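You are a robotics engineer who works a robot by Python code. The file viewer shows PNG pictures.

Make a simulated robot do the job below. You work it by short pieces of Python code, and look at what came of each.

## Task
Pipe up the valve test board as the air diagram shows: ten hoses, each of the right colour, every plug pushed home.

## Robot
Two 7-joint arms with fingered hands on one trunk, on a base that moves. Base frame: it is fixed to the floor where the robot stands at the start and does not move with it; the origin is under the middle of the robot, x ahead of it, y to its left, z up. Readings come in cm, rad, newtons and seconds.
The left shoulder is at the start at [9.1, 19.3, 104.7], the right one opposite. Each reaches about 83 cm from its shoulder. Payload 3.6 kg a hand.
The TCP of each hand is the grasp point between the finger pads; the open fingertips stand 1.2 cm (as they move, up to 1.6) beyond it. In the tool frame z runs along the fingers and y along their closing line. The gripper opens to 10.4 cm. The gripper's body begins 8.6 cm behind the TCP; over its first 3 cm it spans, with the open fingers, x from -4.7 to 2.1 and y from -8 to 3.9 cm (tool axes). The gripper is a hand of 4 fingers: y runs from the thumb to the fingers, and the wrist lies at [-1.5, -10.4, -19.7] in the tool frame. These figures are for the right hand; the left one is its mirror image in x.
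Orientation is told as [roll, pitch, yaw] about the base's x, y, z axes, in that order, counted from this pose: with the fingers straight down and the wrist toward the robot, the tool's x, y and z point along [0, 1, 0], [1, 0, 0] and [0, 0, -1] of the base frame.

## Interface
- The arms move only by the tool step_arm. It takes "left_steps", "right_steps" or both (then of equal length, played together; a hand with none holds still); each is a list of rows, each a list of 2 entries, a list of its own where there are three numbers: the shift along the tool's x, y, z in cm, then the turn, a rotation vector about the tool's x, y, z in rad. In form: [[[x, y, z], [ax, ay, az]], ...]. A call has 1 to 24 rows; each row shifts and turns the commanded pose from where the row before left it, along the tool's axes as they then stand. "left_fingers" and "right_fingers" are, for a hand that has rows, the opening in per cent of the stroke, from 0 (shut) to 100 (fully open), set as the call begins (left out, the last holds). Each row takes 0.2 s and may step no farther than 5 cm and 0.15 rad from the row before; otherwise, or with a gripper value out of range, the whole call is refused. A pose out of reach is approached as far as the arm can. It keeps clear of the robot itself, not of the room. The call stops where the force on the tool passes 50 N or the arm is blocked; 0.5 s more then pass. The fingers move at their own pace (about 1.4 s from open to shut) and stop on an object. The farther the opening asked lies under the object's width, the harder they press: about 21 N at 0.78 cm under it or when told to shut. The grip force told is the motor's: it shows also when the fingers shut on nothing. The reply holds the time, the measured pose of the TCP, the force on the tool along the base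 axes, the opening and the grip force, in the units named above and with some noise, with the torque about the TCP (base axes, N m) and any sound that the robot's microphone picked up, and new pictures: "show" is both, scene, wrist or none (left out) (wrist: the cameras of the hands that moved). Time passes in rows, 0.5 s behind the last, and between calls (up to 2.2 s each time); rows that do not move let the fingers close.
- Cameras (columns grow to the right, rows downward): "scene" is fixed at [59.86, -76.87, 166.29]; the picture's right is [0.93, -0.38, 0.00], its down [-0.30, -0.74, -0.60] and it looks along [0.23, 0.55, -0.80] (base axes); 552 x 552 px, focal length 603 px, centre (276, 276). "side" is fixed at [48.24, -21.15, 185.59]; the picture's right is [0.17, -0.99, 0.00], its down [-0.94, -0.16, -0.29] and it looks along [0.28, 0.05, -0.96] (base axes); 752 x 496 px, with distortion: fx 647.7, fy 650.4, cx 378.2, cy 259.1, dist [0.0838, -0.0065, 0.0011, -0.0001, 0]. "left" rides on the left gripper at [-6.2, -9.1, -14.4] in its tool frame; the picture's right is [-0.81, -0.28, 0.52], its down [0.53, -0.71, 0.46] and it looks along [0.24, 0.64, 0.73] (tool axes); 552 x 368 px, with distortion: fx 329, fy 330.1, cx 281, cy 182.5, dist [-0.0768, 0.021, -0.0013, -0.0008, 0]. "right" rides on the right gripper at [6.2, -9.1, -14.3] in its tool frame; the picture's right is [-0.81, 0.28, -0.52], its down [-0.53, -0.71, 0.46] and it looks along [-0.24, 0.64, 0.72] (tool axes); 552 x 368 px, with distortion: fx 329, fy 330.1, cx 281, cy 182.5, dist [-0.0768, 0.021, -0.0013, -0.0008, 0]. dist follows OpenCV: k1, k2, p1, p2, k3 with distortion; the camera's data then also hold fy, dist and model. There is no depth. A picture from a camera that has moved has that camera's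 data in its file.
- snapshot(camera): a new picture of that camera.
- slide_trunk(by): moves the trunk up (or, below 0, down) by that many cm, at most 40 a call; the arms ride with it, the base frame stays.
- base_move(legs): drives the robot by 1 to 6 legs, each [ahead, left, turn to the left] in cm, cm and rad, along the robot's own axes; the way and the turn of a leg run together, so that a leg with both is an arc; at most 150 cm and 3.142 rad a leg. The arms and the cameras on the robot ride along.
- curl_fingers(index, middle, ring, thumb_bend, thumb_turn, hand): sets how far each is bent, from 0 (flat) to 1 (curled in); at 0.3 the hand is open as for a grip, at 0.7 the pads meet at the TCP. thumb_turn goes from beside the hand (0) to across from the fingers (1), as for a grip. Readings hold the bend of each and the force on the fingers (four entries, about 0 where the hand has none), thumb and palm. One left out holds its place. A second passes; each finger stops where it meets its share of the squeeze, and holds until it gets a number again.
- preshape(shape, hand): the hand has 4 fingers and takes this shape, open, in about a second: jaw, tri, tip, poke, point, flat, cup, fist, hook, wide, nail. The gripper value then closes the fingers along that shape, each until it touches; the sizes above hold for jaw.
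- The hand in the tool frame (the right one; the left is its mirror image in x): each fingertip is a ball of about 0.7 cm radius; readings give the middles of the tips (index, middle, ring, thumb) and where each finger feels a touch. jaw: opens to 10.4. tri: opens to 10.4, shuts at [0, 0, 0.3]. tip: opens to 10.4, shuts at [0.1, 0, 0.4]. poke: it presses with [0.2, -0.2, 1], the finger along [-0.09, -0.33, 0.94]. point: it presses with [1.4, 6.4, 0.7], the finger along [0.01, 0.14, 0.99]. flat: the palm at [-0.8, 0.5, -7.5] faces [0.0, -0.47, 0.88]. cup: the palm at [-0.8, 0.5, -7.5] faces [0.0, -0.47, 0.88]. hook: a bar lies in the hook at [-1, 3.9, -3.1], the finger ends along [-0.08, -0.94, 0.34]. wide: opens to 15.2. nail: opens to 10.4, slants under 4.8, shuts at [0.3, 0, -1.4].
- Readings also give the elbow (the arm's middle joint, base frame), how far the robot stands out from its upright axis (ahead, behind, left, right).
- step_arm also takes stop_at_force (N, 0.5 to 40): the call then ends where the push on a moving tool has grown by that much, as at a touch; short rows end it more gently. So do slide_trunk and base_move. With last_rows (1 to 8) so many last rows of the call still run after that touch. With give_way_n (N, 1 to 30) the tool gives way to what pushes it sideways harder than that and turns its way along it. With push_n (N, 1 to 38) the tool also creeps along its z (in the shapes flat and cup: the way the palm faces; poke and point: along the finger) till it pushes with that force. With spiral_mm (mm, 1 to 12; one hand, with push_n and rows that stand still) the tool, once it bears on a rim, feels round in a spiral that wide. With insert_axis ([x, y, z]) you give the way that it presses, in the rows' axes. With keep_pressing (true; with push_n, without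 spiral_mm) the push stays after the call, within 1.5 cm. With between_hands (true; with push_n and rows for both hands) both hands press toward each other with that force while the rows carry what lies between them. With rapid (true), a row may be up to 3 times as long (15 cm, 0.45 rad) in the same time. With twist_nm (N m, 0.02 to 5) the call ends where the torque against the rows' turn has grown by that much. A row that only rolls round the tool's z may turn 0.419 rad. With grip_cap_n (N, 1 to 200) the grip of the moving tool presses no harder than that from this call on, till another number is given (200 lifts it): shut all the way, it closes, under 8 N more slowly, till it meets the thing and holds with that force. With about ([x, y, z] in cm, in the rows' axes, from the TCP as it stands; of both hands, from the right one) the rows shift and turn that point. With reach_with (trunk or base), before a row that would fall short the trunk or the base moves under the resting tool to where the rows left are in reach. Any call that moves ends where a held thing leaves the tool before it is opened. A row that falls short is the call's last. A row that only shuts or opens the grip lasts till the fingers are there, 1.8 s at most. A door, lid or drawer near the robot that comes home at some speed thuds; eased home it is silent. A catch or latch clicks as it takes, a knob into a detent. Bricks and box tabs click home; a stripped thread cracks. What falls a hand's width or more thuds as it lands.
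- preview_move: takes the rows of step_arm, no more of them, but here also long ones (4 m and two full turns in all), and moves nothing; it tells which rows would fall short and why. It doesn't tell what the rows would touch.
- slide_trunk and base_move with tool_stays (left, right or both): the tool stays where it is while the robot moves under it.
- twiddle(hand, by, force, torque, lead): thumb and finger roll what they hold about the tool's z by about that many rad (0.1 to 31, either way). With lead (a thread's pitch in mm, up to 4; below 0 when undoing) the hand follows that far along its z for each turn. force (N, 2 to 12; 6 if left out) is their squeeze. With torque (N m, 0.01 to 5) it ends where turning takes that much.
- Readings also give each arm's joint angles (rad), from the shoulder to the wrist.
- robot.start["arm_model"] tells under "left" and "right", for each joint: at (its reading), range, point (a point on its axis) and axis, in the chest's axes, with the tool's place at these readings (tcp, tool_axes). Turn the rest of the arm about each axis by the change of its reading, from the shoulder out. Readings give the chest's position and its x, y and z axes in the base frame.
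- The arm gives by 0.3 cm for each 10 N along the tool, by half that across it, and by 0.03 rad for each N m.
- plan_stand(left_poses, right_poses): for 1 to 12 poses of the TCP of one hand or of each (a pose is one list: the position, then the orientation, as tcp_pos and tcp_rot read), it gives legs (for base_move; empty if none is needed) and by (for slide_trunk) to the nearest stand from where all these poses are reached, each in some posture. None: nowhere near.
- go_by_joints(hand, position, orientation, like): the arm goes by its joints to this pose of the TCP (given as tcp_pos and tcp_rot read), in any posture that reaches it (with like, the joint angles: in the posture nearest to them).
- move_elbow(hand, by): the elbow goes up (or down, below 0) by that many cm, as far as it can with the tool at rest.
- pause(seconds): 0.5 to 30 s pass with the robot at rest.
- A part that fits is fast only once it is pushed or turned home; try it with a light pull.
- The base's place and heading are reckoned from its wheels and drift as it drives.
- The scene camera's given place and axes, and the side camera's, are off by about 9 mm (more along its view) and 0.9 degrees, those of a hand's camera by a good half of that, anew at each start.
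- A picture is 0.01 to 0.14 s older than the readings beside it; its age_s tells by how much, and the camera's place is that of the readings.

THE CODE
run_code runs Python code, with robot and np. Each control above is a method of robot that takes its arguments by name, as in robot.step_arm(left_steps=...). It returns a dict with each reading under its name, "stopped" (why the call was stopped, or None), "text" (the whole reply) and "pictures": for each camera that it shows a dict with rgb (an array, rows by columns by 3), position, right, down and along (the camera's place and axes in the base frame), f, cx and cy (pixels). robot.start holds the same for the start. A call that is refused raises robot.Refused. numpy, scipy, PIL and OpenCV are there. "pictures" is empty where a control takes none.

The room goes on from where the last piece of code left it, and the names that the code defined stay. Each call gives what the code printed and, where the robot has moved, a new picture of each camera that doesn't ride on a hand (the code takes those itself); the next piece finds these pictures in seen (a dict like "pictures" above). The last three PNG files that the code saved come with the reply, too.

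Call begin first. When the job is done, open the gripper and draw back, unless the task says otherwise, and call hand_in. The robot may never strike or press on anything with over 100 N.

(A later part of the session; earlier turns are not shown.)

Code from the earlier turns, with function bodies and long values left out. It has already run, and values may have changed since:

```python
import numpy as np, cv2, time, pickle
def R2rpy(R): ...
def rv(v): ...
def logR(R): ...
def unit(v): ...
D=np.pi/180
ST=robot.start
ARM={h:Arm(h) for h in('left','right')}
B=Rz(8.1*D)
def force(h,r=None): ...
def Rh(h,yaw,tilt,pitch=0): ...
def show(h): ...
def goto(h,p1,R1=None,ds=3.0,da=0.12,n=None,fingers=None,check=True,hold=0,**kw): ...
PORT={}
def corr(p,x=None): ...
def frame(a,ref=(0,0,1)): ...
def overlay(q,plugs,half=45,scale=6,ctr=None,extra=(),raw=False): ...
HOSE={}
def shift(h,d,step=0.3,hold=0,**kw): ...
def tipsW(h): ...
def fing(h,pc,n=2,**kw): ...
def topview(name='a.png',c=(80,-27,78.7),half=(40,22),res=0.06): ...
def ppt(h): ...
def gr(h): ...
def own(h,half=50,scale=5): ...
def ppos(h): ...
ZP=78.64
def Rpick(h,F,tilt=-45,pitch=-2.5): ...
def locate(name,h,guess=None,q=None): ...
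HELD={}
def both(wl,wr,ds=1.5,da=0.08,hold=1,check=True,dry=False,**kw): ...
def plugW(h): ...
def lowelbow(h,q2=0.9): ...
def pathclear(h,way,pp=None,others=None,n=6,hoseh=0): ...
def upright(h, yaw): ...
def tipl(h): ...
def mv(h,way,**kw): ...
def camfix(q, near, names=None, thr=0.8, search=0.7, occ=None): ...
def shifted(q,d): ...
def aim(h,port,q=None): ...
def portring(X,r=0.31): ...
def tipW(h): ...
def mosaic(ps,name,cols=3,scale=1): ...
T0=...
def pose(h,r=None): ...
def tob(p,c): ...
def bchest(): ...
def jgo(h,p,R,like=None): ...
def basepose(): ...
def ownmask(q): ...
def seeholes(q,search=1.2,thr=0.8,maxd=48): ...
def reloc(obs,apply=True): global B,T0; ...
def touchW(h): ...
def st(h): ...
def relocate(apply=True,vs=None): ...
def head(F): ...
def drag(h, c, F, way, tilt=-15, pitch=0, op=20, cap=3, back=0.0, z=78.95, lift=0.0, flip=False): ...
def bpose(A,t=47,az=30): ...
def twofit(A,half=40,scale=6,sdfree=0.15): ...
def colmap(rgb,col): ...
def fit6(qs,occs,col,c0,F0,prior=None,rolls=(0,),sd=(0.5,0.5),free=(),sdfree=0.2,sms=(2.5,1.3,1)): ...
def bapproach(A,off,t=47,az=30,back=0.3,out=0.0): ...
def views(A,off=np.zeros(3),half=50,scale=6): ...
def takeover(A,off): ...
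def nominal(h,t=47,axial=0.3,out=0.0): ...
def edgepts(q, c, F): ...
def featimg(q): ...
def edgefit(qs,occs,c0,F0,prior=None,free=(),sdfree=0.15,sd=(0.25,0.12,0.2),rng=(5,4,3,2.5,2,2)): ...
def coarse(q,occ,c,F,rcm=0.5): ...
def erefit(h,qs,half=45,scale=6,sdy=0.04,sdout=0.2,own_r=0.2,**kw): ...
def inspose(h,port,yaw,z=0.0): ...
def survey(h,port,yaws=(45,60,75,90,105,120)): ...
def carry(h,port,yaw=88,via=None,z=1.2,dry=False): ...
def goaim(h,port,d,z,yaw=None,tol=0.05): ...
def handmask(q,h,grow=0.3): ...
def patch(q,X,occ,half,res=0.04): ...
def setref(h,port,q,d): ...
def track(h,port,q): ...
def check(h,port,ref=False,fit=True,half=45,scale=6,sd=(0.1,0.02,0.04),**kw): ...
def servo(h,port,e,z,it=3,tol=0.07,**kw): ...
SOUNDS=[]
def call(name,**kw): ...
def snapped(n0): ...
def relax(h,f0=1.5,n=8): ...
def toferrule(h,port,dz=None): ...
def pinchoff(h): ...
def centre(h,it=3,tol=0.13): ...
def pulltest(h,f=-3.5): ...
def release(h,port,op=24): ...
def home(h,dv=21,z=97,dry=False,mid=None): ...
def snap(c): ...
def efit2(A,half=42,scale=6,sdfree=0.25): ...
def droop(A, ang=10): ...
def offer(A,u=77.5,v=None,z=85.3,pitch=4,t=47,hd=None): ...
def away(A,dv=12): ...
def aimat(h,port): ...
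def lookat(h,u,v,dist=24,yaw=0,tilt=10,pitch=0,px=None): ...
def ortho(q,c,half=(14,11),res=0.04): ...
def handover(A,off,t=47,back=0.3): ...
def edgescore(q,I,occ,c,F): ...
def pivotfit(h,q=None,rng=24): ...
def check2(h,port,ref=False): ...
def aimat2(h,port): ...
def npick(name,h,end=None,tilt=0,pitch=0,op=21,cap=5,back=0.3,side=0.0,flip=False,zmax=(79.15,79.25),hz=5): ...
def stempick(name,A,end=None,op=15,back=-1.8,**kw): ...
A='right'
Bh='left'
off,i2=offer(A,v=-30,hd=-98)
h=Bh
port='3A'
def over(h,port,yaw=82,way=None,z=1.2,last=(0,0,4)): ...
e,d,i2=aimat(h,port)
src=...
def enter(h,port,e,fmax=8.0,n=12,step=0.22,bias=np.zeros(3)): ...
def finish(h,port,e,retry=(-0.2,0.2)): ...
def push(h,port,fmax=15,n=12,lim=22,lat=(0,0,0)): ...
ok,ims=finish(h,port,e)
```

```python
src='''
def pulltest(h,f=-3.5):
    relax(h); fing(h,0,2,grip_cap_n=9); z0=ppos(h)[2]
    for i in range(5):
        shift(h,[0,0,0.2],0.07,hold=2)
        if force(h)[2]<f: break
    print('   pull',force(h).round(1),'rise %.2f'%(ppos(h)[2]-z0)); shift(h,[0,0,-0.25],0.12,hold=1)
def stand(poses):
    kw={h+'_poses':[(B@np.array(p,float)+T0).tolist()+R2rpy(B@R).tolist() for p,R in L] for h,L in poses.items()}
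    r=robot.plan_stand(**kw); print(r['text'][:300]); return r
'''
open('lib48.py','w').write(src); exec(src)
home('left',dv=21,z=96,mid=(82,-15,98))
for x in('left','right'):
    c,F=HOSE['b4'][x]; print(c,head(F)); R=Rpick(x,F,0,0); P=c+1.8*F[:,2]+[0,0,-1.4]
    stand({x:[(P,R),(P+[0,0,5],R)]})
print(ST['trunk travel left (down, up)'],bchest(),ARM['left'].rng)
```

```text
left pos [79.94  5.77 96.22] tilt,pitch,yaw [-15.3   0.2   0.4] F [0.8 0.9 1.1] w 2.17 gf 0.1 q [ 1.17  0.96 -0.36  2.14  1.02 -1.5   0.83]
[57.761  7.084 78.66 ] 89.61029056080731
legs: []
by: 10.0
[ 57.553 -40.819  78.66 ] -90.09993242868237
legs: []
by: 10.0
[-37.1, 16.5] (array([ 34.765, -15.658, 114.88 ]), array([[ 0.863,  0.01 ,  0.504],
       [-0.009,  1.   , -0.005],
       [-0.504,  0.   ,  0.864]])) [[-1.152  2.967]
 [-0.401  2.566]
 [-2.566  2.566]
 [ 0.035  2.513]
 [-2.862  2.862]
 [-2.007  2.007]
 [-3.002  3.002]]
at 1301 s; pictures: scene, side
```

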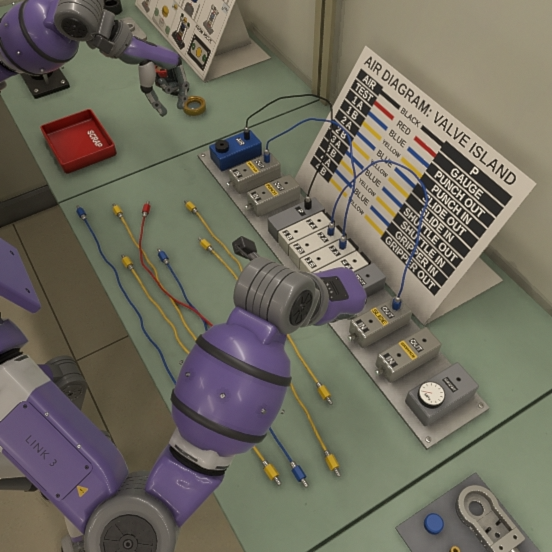

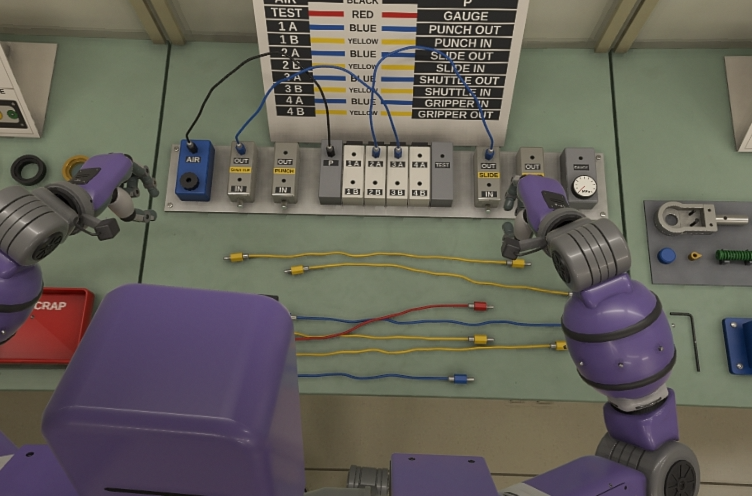

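```python
r=call('slide_trunk',by=12); print(r['stopped'],bchest()[0],ST['trunk travel left (down, up)']); show('left'); show('right')
both([(np.array([66,10,90.]),Rh('left',0,5,0))],[(np.array([66,-44,90.]),Rh('right',0,5,0))],ds=3); show('left'); show('right')
ims=[stempick('b4','left',hz=4)]; show('left')
ims.append(stempick('b4','right',hz=4)); show('right')
ims+=[own('left',50,5),own('right',50,5)]
mosaic(ims,'a.png',2)
```

```text
None [ 30.835 -15.599 127.25 ] [-49.1, 4.5]
left pos [ 80.07   5.76 108.01] tilt,pitch,yaw [-15.2   0.2   0.2] F [0.4 0.2 0.1] w 2.17 gf 0.0 q [ 1.    0.87 -0.4   1.99  0.97 -1.48  0.74]
right pos [ 79.07 -45.84 106.58] tilt,pitch,yaw [15.1 -0.2 -4.8] F [0.1 0.5 0. ] w 1.76 gf 0.1 q [ 0.81  0.99 -0.21  1.93  1.04 -1.38  0.61]
left pos [66.01 10.05 90.43] tilt,pitch,yaw [-4.8 -0.2 -0.2] F [ 0.2 -1.  -1. ] w 2.17 gf 0.1 q [ 0.11  1.15 -0.28  2.31  0.49 -1.04  0.95]
right pos [ 65.75 -44.17  88.84] tilt,pitch,yaw [ 5.2  0.2 -0.3] F [ 0.2 -0.2  0.2] w 1.76 gf 0.0 q [-0.01  1.02 -0.09  2.22  0.57 -1.01  0.71]
   pick clearance 0.20
   own-cam offset [-0.02 -0.01  0.  ] dhead 0.2 e 0.14
   touch tips z [78.75 78.89] mid off [0.18 0.07 0.16]
   shut tips z [78.72 78.98]
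  left w 0.22 gf 5.2 ff 3.0 3.0 tips [-0.37  0.61 -1.37] [-0.25 -1.   -1.58] touch [[-0.38, 0.12, -1.27], [-0.33, -0.41, -1.45]] F [0.3 0.8 0.1]
  left w 0.08 gf 8.2 ff 6.3 6.1 tips [-0.52  0.57 -1.25] [-0.16 -0.98 -1.59] touch [[-0.29, 0.07, -1.26], [-0.28, -0.41, -1.38]] F [ 0.1  0.5 -0.2]
left pos [57.92  9.18 78.36] tilt,pitch,yaw [-0.2  0.2 -0.5] F [ 0.1  0.5 -0.2] w 0.08 gf 8.2 q [-0.18  0.93 -0.38  2.19 -0.02 -0.87  1.  ]
   pick clearance 22.40
   own-cam offset [ 0.09 -0.02  0.  ] dhead -0.2 e 0.16
   touch tips z [78.65 78.79] mid off [-0.11 -0.15  0.06]
   shut tips z [78.69 78.88]
  right w 0.11 gf 4.9 ff 3.6 3.5 tips [ 0.42  0.57 -1.31] [ 0.32 -1.09 -1.61] touch [[0.37, 0.09, -1.31], [0.25, -0.45, -1.4]] F [ 1.7 -0.1 -0.2]
  right w 0.03 gf 7.3 ff 7.3 7.5 tips [ 0.37  0.45 -1.36] [ 0.29 -1.06 -1.44] touch [[0.37, 0.07, -1.36], [0.2, -0.58, -1.37]] F [ 0.   0.3 -0.1]
right pos [ 57.67 -42.97  78.36] tilt,pitch,yaw [ 0.1  0.  -0.2] F [ 0.   0.3 -0.1] w 0.03 gf 7.3 q [-0.3   0.79 -0.15  2.16  0.12 -0.82  0.72]
at 1330 s; pictures: scene, side, a.png
```

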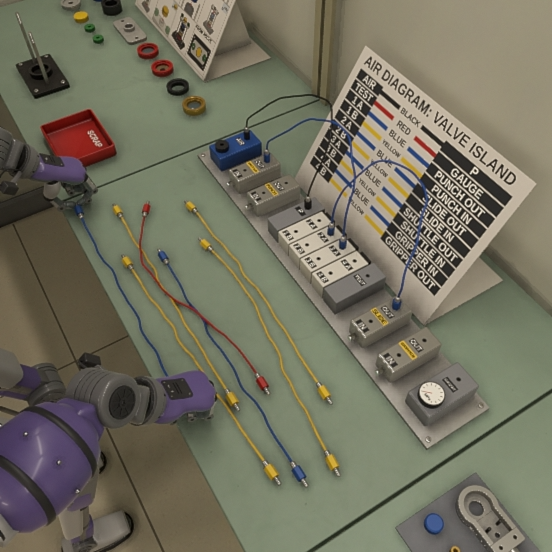

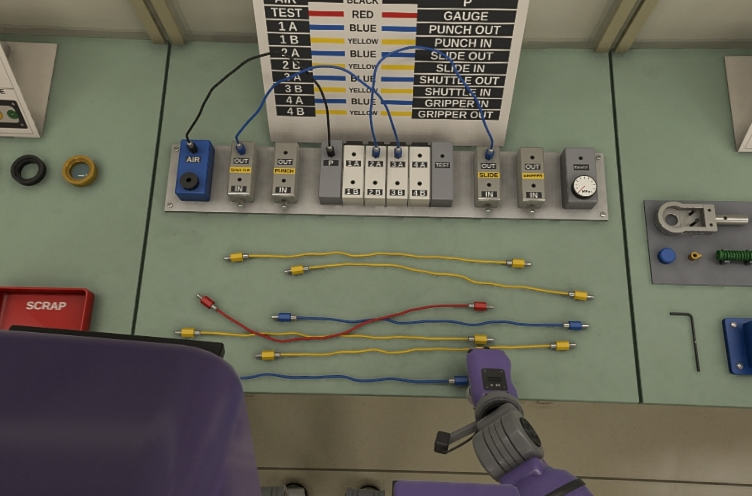

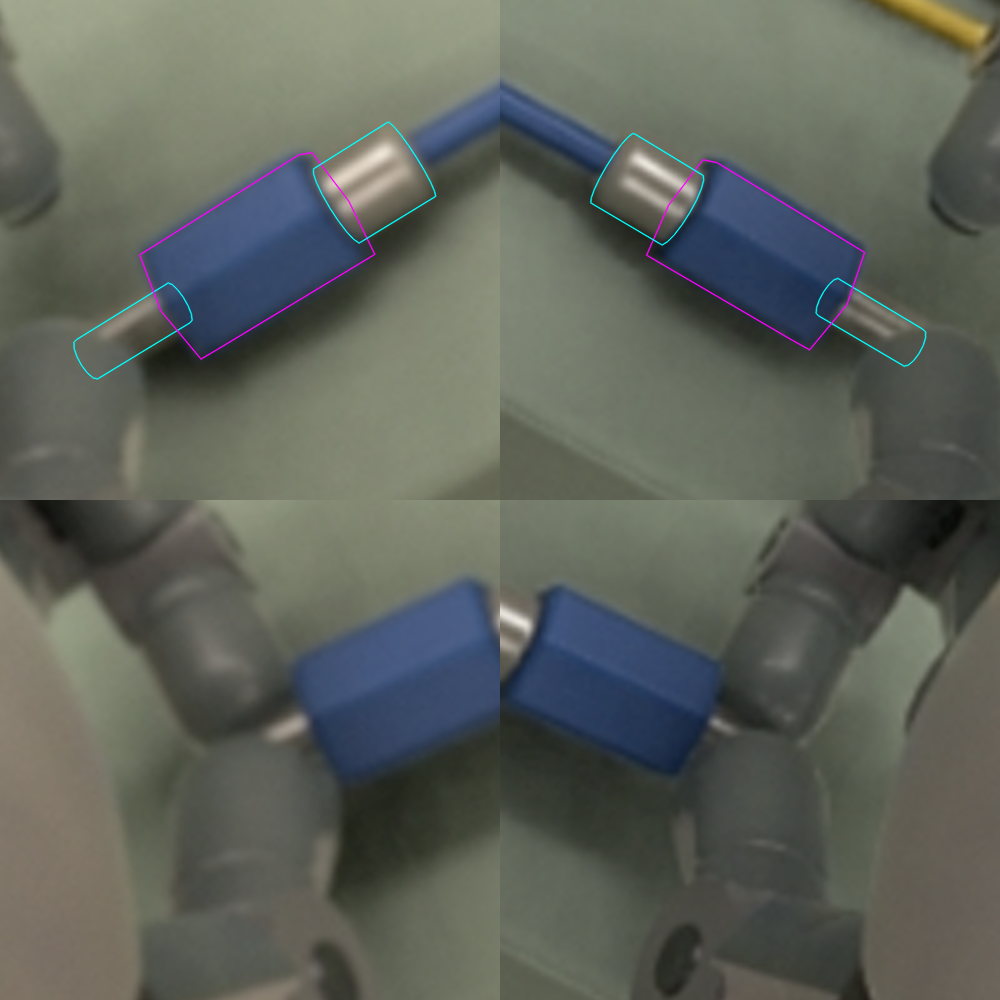

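```python
RL,RR=pose('left')[1],pose('right')[1]; PL,PR=ppos('left'),ppos('right')
both([(PL+[2,-1.5,5],RL),(np.array([68,5.5,89]),RL),(np.array([79,3.4,88]),RL)],[(PR+[2,0.5,5],RR),(np.array([68,-43.5,89]),RR),(np.array([80.2,-45.8,88]),RR)],ds=1.2,hold=1); gr('left'); gr('right')
r=call('slide_trunk',by=-12,tool_stays='both'); print(r['stopped'],bchest()[0]); show('left'); show('right')
```

```text
left w 0.02 gf 8.2 ff 5.9 5.8 tips [-0.41  0.52 -1.37] [-0.36 -0.99 -1.39] touch [[-0.23, -0.05, -1.29], [-0.31, -0.51, -1.14]] F [ 0.6  0.  -0.6]
  right w 0.03 gf 7.9 ff 6.9 7.2 tips [ 0.37  0.45 -1.36] [ 0.29 -1.06 -1.44] touch [[0.39, 0.08, -1.31], [0.35, -0.51, -1.44]] F [-0.7 -0.   0.1]
None [ 34.827 -15.434 114.95 ]
left pos [79.13  3.73 86.61] tilt,pitch,yaw [-0.1  0.2 -0.6] F [0.2 0.3 0.5] w 0.02 gf 8.0 q [ 0.97  0.69 -0.42  2.18  0.51 -1.64  0.67]
right pos [ 80.35 -46.22  86.65] tilt,pitch,yaw [ 0.4  0.  -0.1] F [ 0.8  0.1 -0.5] w 0.0 gf 7.9 q [ 0.86  0.89 -0.21  2.03  0.74 -1.42  0.48]
at 1339 s; pictures: scene, side
```

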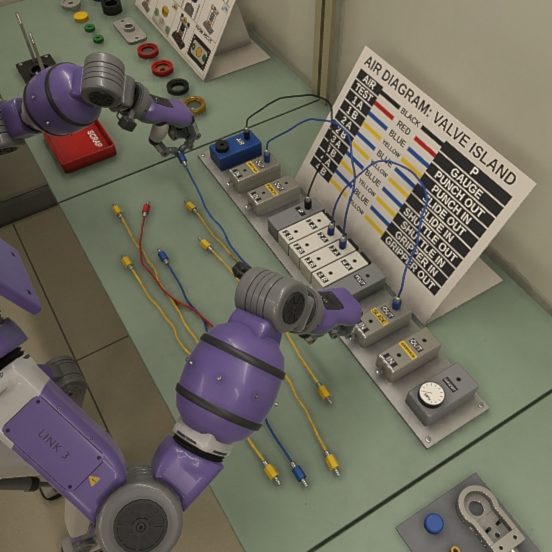

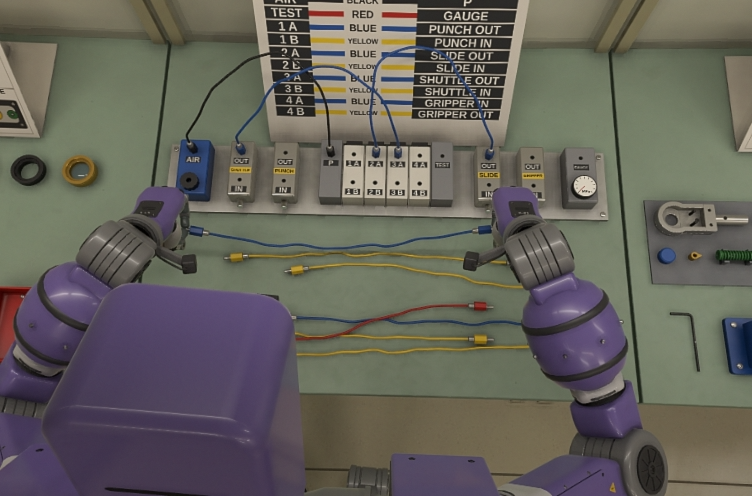

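```python
src='''
def putdown(h,op=16):
    shift(h,[0,0,-1.6],0.15,stop_at_force=2); print('   tips z',tipsW(h)[:,2].round(2)); fing(h,op,3); H=HELD.pop(h); tp,tR=pose(h); F=tR@H['Fl']; hd=head(F)*D
    c=ppos(h)-1.8*np.array([np.cos(hd),np.sin(hd),0]); c[2]=ZP; e=HOSE[H['name']]; e[h]=(c,frame([np.cos(hd),np.sin(hd),0]))
    shift(h,[np.cos(hd)*0.8,np.sin(hd)*0.8,1.5],0.5); shift(h,[0,0,4.5],1.5)
'''
open('lib49.py','w').write(src); exec(src)
both([(np.array([79,7.5,87]),RL),(np.array([79,7.0,84]),RL)],[(np.array([80.4,-41.7,86]),RR),(np.array([80.4,-41.7,80.2]),RR)],ds=1.2,hold=1)
putdown('right')
A='left'; Bh='right'
goto('right',[80,-38,94],Rh('right',0,15,0))
droop(A,0); 
off,ims=offer(A,v=4.5)
mosaic(ims,'a.png',3)
```

```text
tips z [78.89 79.25]
  left w 0.02 gf 8.1 ff 5.9 6.6 tips [-0.39  0.53 -1.29] [-0.46 -0.89 -1.59] touch [[-0.42, 0.09, -1.04], [-0.38, -0.43, -1.02]] F [ 0.1 -0.  -0. ]
   fit left ang -101.3 ydev 1.2 | axial -1.86 out 0.28 y -0.02 | off-flat -26.1 e 0.0040 [0.]
   B path [7.67, ('t0', 0), 4.98]
   armclear 3.6
   fit left ang -102.6 ydev 0.6 | axial -1.87 out 0.30 y 0.03 | off-flat -26.4 e 0.0081 pitch 6.7 B offset [ 0.03 -0.04  0.02] [0.   0.37]
   efit left ang -103.3 ydev -2.2 | axial -1.83 out 0.43 y 0.14 | off-flat -26.0 e 0.31 n 125 pitch 7.4 head 92.1 B offset [ 0.07 -0.07  0.06]
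at 1358 s; pictures: scene, side, a.png
```

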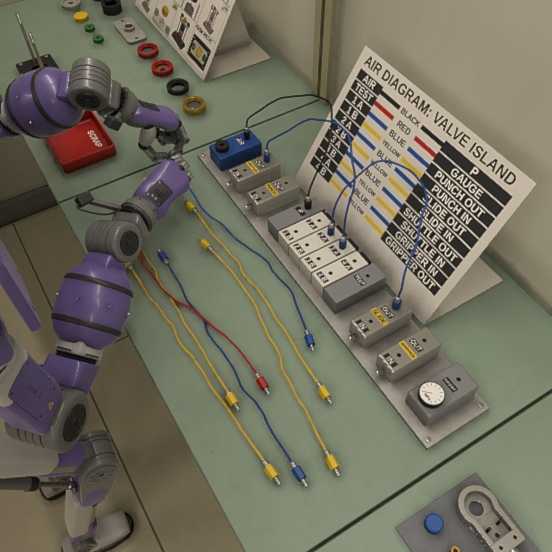

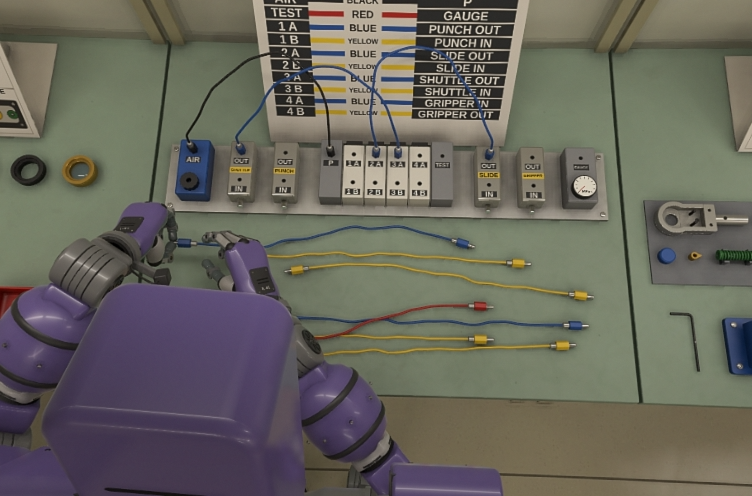

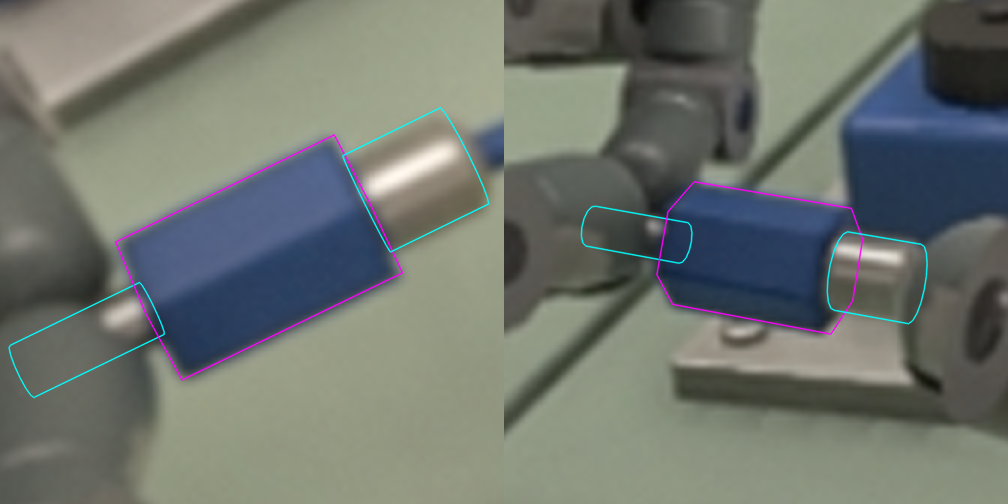

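```python
ims=handover(A,off,t=45); mosaic(ims,'b.png',3)
away(A)
h=Bh; port='PUo'; survey(h,port,(75,85))
ims=over(h,port,80,[((82,1,89.5),0.35),((89,-6,90),0.85)],last=(-1.5,0,2))
e,d,i2=aimat(h,port); ims+=i2
mosaic(ims,'a.png',3)
```

```text
az 34 clear (0.73, 'i0', 'i0') (4.62, 'w1', 0)
   efit left ang -105.7 ydev 1.3 | axial -1.81 out 0.53 y 0.02 | off-flat -26.4 e 0.35 n 108 pitch 9.7 head 88.5 B offset [0.07 0.01 0.17]
   B off [-0.13 -0.02 -0.36] ang 4.2
   efit left ang -105.5 ydev 1.7 | axial -1.81 out 0.52 y 0.01 | off-flat -26.2 e 0.26 n 123 pitch 9.5 head 88.1 B offset [0.03 0.02 0.1 ]
   B off [-0.03  0.1   0.02] ang 4.4
   armclear 0.5
  right w 0.81 gf 3.1 ff 3.7 3.4 tips [0.01 1.05 0.41] [ 0.02 -1.37  0.22] touch [[0.21, 0.63, 0.39], [0.02, -0.78, 0.26]] F [ 0.2 -0.3  0. ]
  left w 0.02 gf 8.1 ff 7.6 6.8 tips [-0.42  0.53 -1.33] [-0.24 -0.87 -1.5 ] touch [[-0.21, 0.04, -0.91], [-0.27, -0.45, -1.1]] F [-0.1  0.2 -0.1]
  right w 0.70 gf 8.9 ff 8.7 8.7 tips [0.1  0.94 0.41] [-0.11 -1.26  0.28] touch [[0.11, 0.47, 0.37], [-0.15, -0.85, 0.32]] F [0.1 0.1 0.1]
  right w 0.70 gf 9.1 ff 8.6 8.7 tips [0.1  0.94 0.41] [-0.11 -1.26  0.28] touch [[0.1, 0.49, 0.42], [-0.06, -0.79, 0.36]] F [-0.9  0.2 -0.2]
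   efit right ang 41.7 ydev 0.5 | axial 0.22 out -0.20 y 0.06 | off-flat -0.8 e 0.37 n 118 [array([0.01, 0.2 , 0.01])]
75 (0.84, 't0', 1) (1.79, 'i1', 1) (1.79, 'i1', 1) [ 1.91  0.31 -1.7   1.43  0.66 -0.66  0.01] [ 1.75  0.31 -1.46  1.43  0.63 -0.76 -0.19]
85 (0.84, 't0', 1) (1.79, 'i1', 1) (1.79, 'i1', 1) [ 2.11  0.3  -2.01  1.4   0.85 -0.35 -0.01] [ 1.78  0.35 -1.49  1.4   0.89 -0.62 -0.49]
   path [2.84, ('t0', 1), 18.39]
  right w 0.75 gf 8.8 ff 8.7 8.6 tips [0.1  0.94 0.41] [-0.01 -1.22  0.3 ] touch [[0.16, 0.45, 0.37], [-0.01, -0.82, 0.29]] F [ 0.   0.3 -0.3]
right pos [ 94.9  -10.59  86.68] tilt,pitch,yaw [-41.5   0.1  80. ] F [ 0.   0.3 -0.3] w 0.75 gf 8.8 q [ 1.89  0.34 -1.63  1.43  0.78 -0.62 -0.19]
   pivot [(0.474, np.float64(4.0), 0.1, 0), (0.464, np.float64(6.0), 0.1, 0), (0.456, np.float64(2.0), 0.1, 0)]
   efit right ang 44.8 ydev -0.2 | axial 0.24 out -0.20 y 0.05 | off-flat -1.8 e 0.59 n 56 []
   efit right ang 43.7 ydev 0.2 | axial 0.25 out -0.16 y 0.07 | off-flat -2.4 e 0.47 n 54 []
   cam shift [-0.04 -0.08 -0.06] ['SHi', 'PUo', 'PUi'] tip-port [-0.13  0.07  1.15] axis [-0.036  0.007 -0.999]
   efit right ang 43.4 ydev 0.2 | axial 0.25 out -0.14 y 0.08 | off-flat -2.7 e 0.37 n 57 []
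   cam shift [-0.01  0.01 -0.01] 0.95 tip-port [-0.04 -0.08  0.32] axis [-0.032  0.007 -0.999]
at 1380 s; pictures: scene, side, b.png, a.png
```

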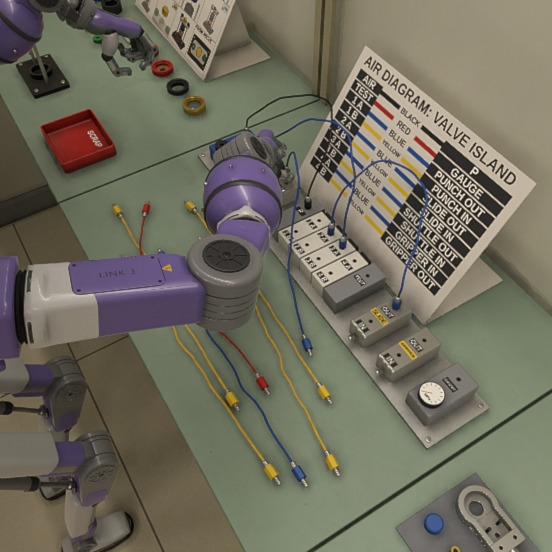

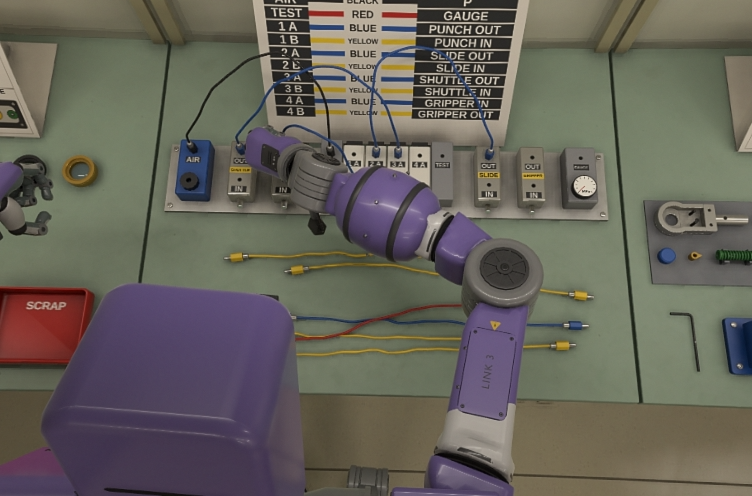

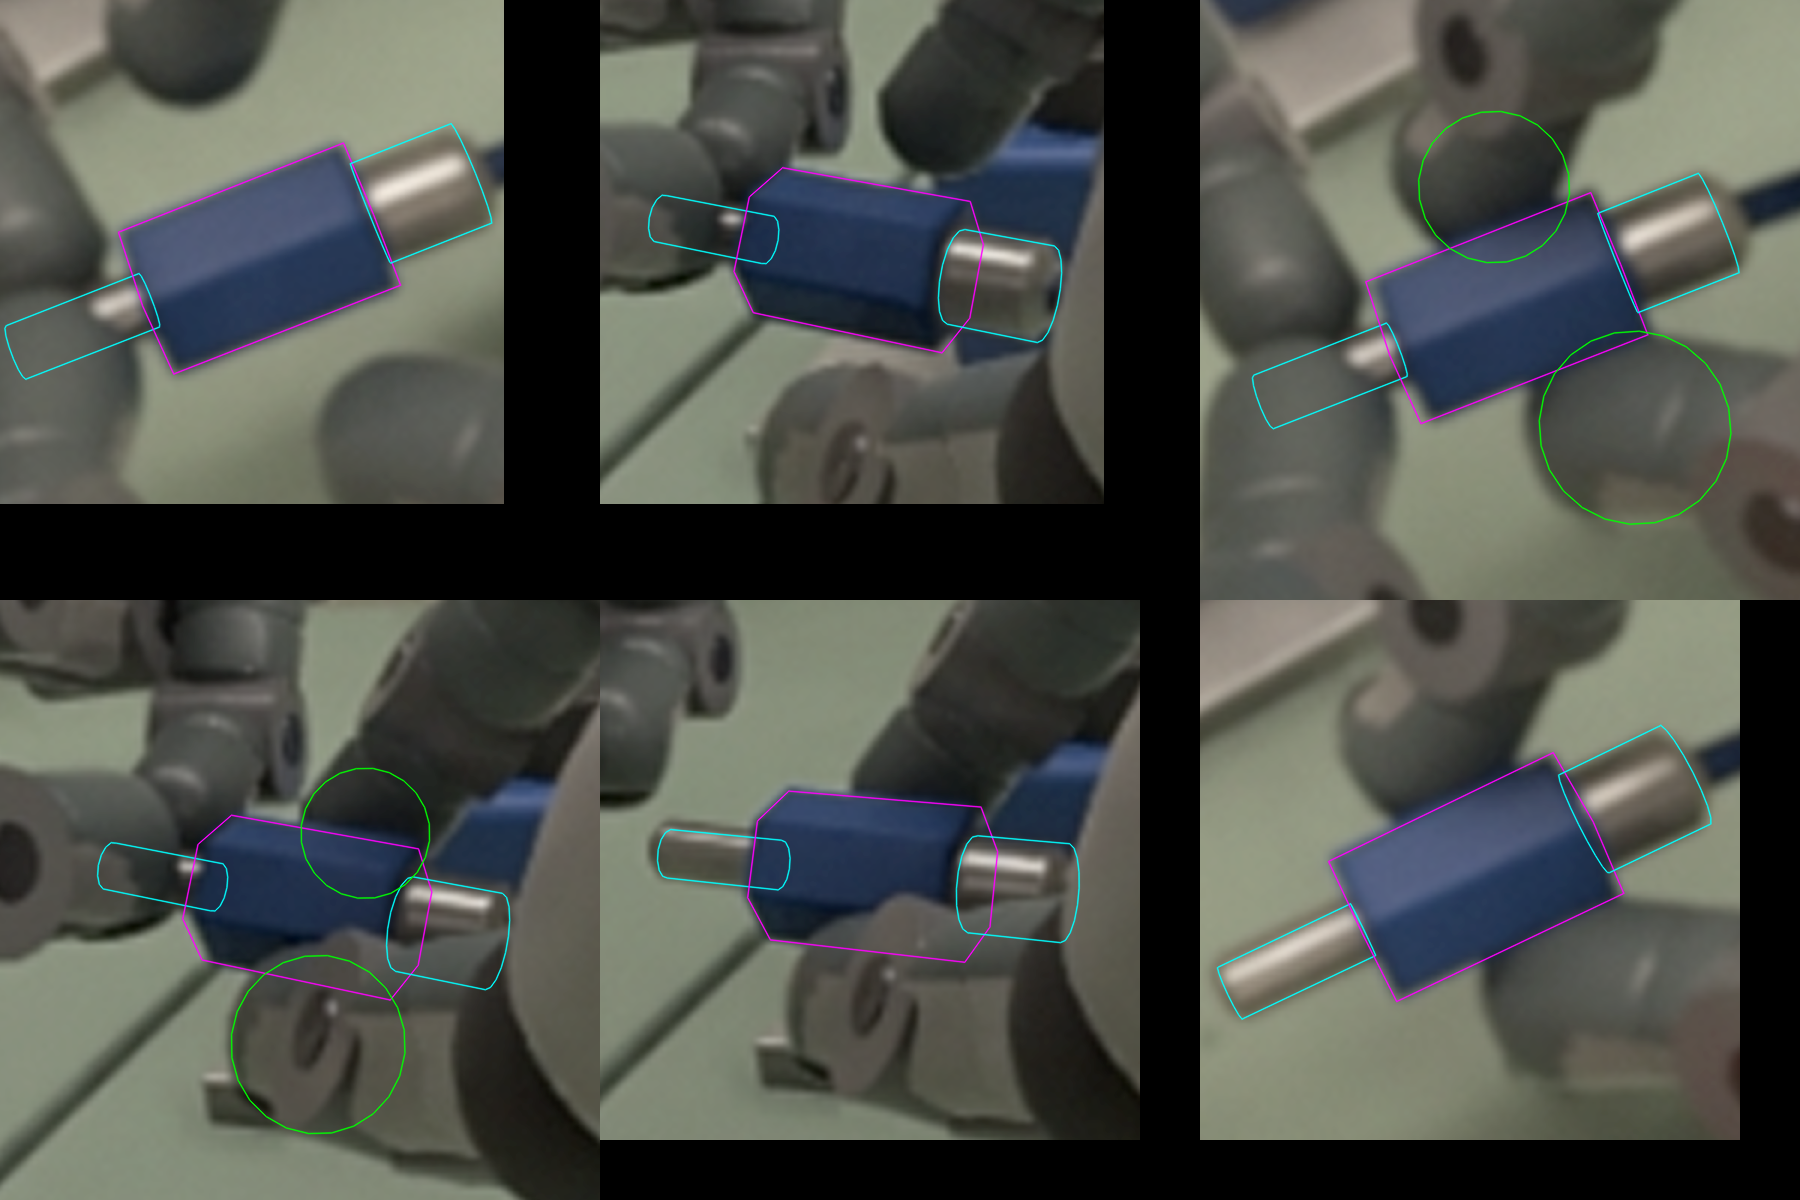

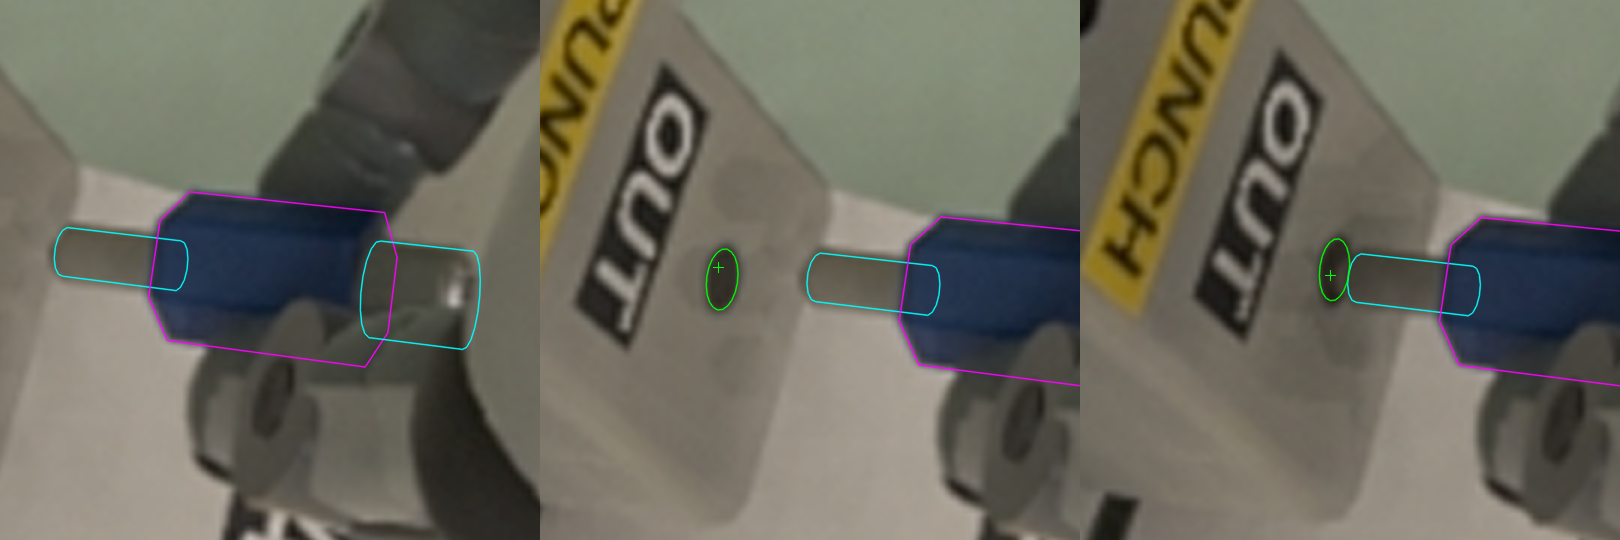

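```python
ok,ims=finish(h,port,e); print(ok)
if ok:
    ims.append(release(h,port,op=20)); home('right',dv=36,z=95,mid=(82,-28,99))
    q=topview('b.png',c=(84,-25,78.7),half=(32,17),res=0.04)
mosaic(ims,'a.png',3)
```

```text
tip [0.12 0.04 0.12] F [-0.2  0.1 -0.5] w 0.75 0.95
   tip [ 0.05  0.09 -0.13] F [-0.   0.3  0.1] w 0.75 0.97
   tip [-0.1   0.05 -0.19] F [0.2 1.  1.3] w 0.74 0.95
   tip [ 0.03  0.15 -0.45] F [0.4 0.4 3.6] w 0.75 0.95
   tip [-0.04  0.12 -0.66] F [0.6 0.4 3.1] w 0.75 0.95
   tip [ 0.03  0.12 -0.74] F [ 1.  -0.   5.7] w 0.75 0.94
   tip [ 0.02  0.1  -0.83] F [1.  0.3 7.4] w 0.75 0.93
   tip [ 0.06  0.12 -0.88] F [-0.3 -1.   9.8] w 0.75 0.94
   pp [ 95.12 -10.63  85.52] F [-0.2 -0.   0.8] w 0.4 ff 3.0 3.2 touch [ 95.29 -10.    85.02] [ 94.93 -11.1   85.47]
   pinch off [-0.03  0.    0.  ] span 1.25
   pp [ 95.01 -10.55  85.44] F [0.7 0.9 4.7] w 0.45 ff 9.8 7.8 touch [95.02 -9.96 85.13] [ 94.93 -10.95  85.42]
   pp [ 95.04 -10.65  85.45] F [0.6 1.  8.1] w 0.45 ff 11.7 9.0 touch [ 95.02 -10.01  84.96] [ 95.   -11.04  85.39]
   pp [ 95.1  -10.63  85.4 ] F [ 0.9  0.6 12.2] w 0.48 ff 12.4 10.5 touch [95.1  -9.98 85.04] [ 95.03 -11.13  85.34]
   pp [ 95.06 -10.68  85.34] F [-0.3 -0.6 13.9] w 0.44 ff 11.3 13.0 touch [ 95.15 -10.06  84.89] [ 95.03 -11.24  85.17]
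  [ heard: snap ]
   pp [ 95.19 -10.74  84.92] F [ 0.4 -1.3 13.6] w 0.55 ff 10.7 13.4 touch [ 95.27 -10.13  84.45] [ 95.11 -11.34  84.77]
   pp [ 95.23 -10.79  84.91] F [-0.2 -1.3 16.7] w 0.55 ff 12.0 14.5 touch [ 95.31 -10.2   84.5 ] [ 95.08 -11.32  84.76]
True
   pull [ 2.1  0.4 -3.4] rise 0.83
right pos [88.43 -9.58 93.19] tilt,pitch,yaw [-42.1  -0.1  79.8] F [ 0.1 -1.  -0.2] w 2.15 gf 0.1 q [ 1.96  0.42 -1.56  1.78  0.72 -0.88 -0.03]
  ! right q2 1.48
right pos [ 79.9  -51.46  95.19] tilt,pitch,yaw [15.   0.1  0.1] F [-0.3 -0.7 -0.2] w 2.15 gf 0.0 q [ 0.89  1.16 -0.05  1.86  1.29 -1.3   0.39]
at 1432 s; pictures: scene, side, b.png, a.png
```

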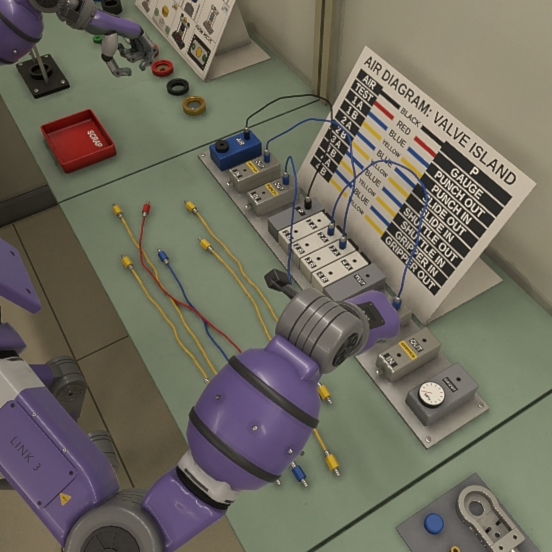

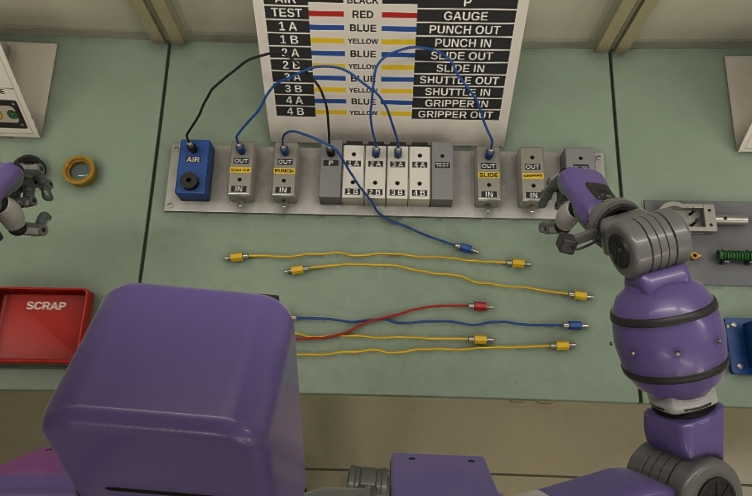

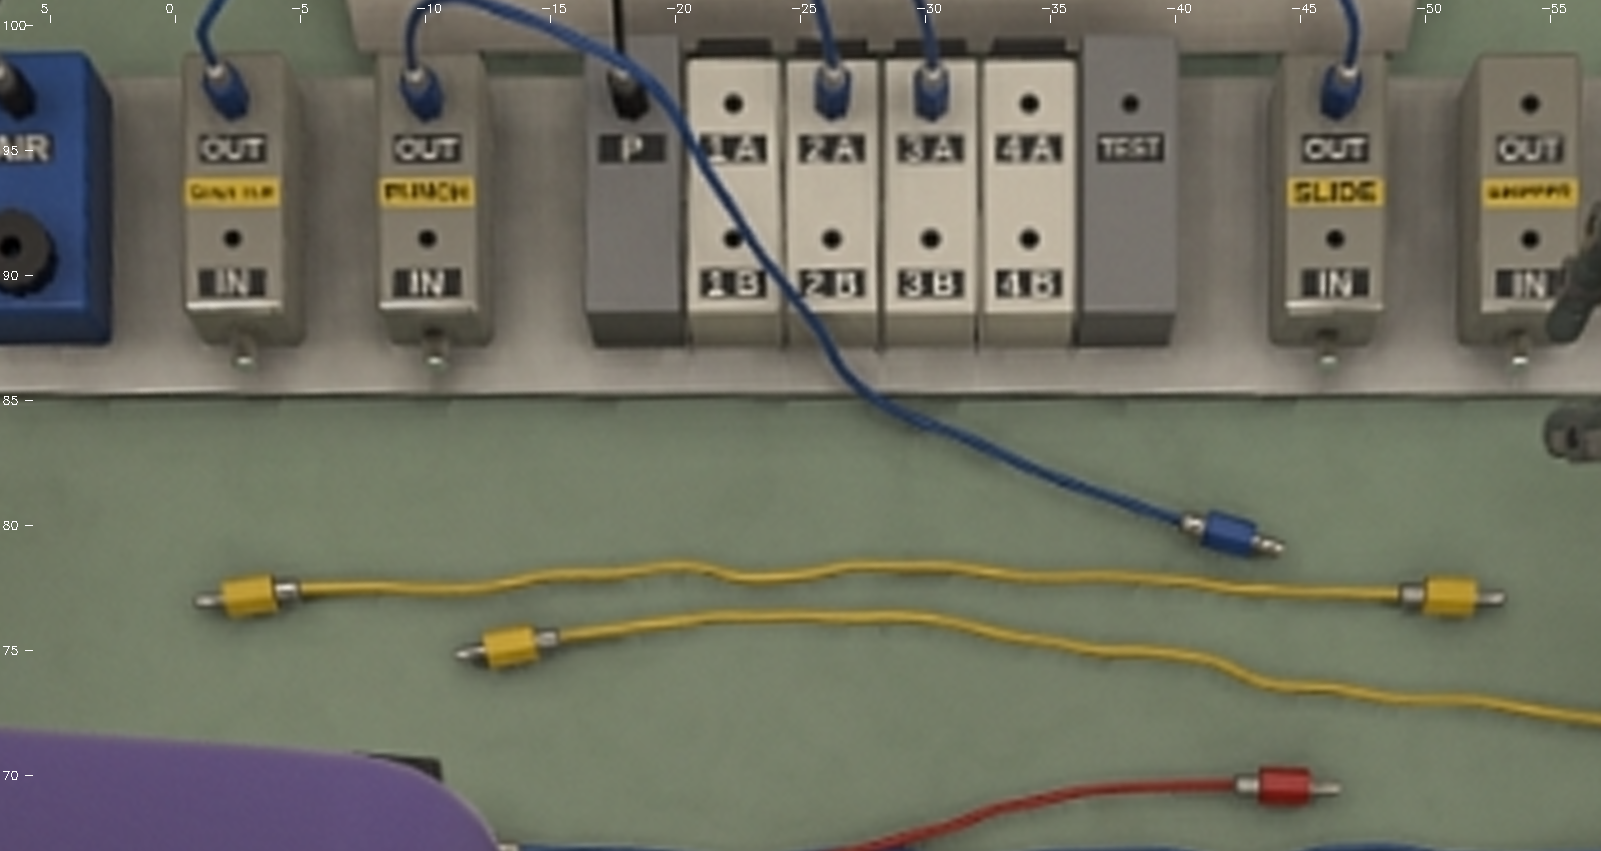

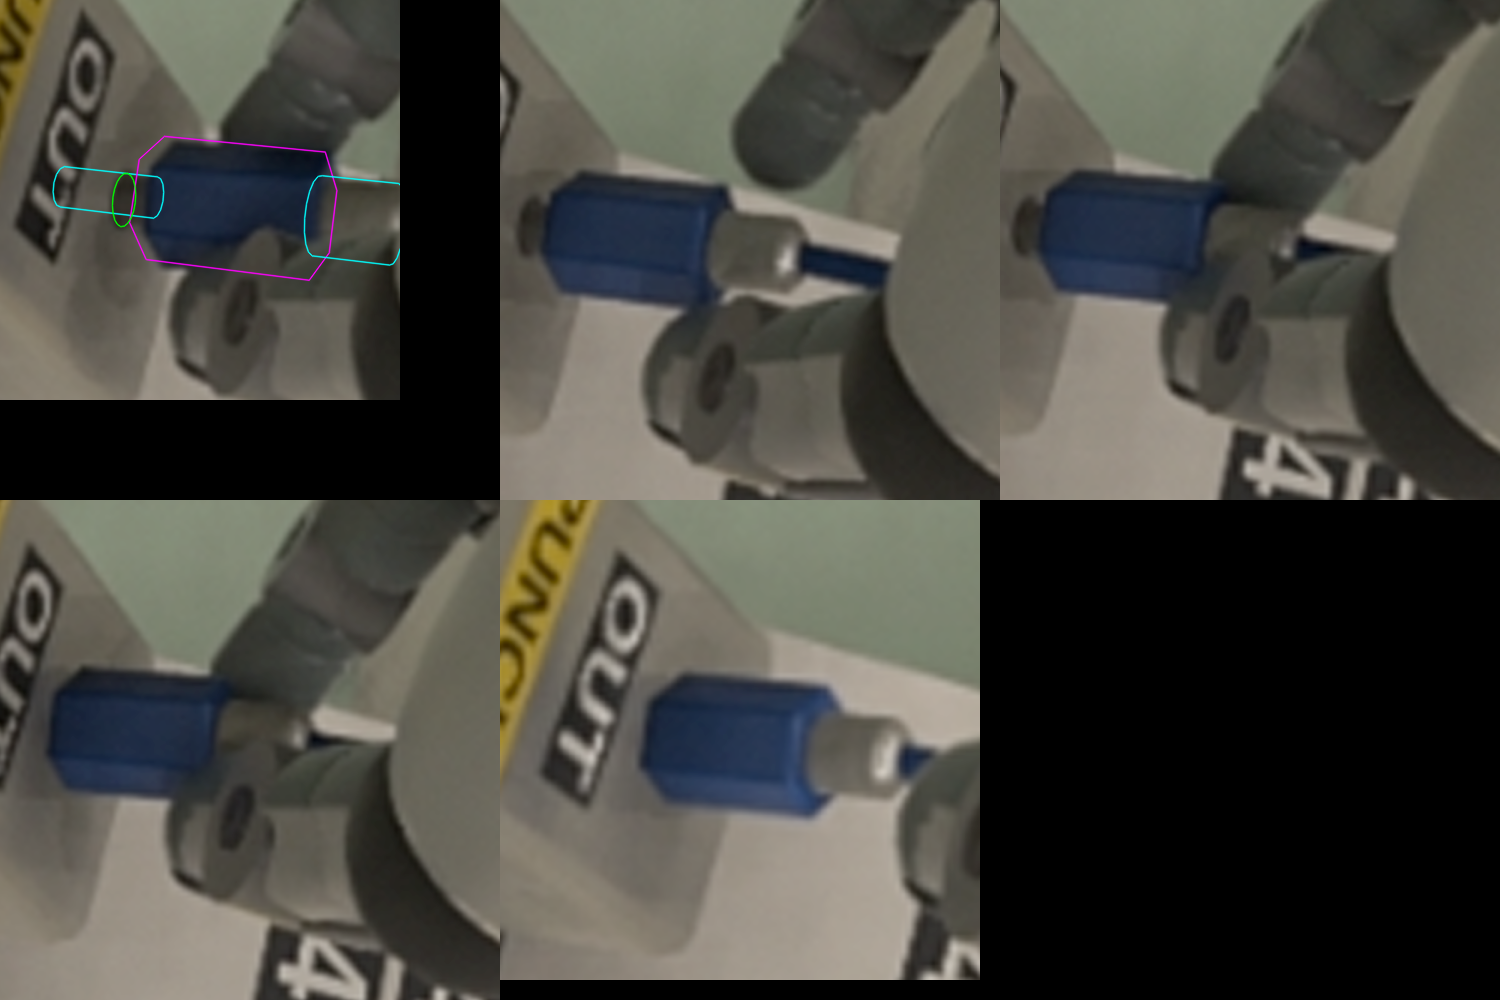

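```python
c,F=locate('b4','right',(79.6,-42.1,-106),q=q)
ims=drag('right',c,F,[(80.9,-40.5,-100)],pitch=-4,op=17,tilt=-15,back=0.2,lift=0.0)
goto('right',[84,-51,88],Rh('right',0,10,0)); lowelbow('right')
q=corr(snap('side')); c,F=locate('b4','right',(80.9,-40.5,-100),q=q); ims=[overlay(q,[(c,F)],40,6)]
A='right'; Bh='left'
goto('left',[80,-5,95],Rh('left',0,20,0))
ims+=[stempick('b4',A)]
off,i2=offer(A,v=-36,hd=-98,z=86,pitch=2); ims+=i2
mosaic(ims,'a.png',4)
```

```text
b4 right [ 79.66 -42.1   78.64] heading -106.2 e 0.14
   clearance (0.38, 't0', 0)
   tips z [79.36 79.23]
  right w 0.13 gf 2.8 ff 4.7 3.8 tips [0.08 0.97 0.48] [-0.01 -1.02  0.4 ] touch [[0.06, 0.66, 0.68], [0.13, -0.57, 0.65]] F [-0.  -0.1  2.1]
  right w 0.09 gf 2.8 ff 4.2 4.7 tips [0.08 0.97 0.48] [-0.05 -1.12  0.34] touch [[0.15, 0.5, 0.67], [0.01, -0.53, 0.72]] F [-0.9 -0.9  2.6]
   b4 right [ 80.61 -40.85  78.64] heading -80.7 e 0.15
   pick clearance 0.75
   own-cam offset [ 0.04 -0.09  0.  ] dhead 0.2 e 0.17
   touch tips z [78.67 78.72] mid off [ 0.05 -0.01  0.06]
   shut tips z [78.55 78.61]
  right w 0.16 gf 5.2 ff 3.8 3.9 tips [ 0.36  0.54 -1.42] [ 0.18 -1.15 -1.5 ] touch [[0.39, 0.09, -1.55], [0.27, -0.48, -1.58]] F [0.4 0.  0.1]
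  right w 0.10 gf 8.5 ff 6.2 6.4 tips [ 0.5   0.43 -1.38] [ 0.2  -1.03 -1.46] touch [[0.39, 0.06, -1.51], [0.33, -0.49, -1.65]] F [ 0.1 -0.1 -0.4]
  right w 0.10 gf 7.8 ff 6.4 6.5 tips [ 0.5   0.43 -1.38] [ 0.2  -1.03 -1.46] touch [[0.45, 0.04, -1.52], [0.4, -0.51, -1.58]] F [ 0.  -0.3 -0.2]
   fit right ang -104.9 ydev 8.4 | axial -1.64 out -0.29 y -0.16 | off-flat 18.9 e 0.0077 [0.34]
   B path [6.74, ('w1', 0), 4.64]
   armclear 2.8
   fit right ang -105.1 ydev 8.3 | axial -1.64 out -0.26 y -0.14 | off-flat 18.2 e 0.0077 pitch 7.0 B offset [ 0.03  0.09 -0.04] [0.35 0.  ]
   efit right ang -105.2 ydev 6.9 | axial -1.64 out -0.17 y -0.10 | off-flat 20.5 e 0.36 n 137 pitch 7.1 head -91.0 B offset [ 0.07  0.13 -0.02]
at 1473 s; pictures: scene, side, a.png
```

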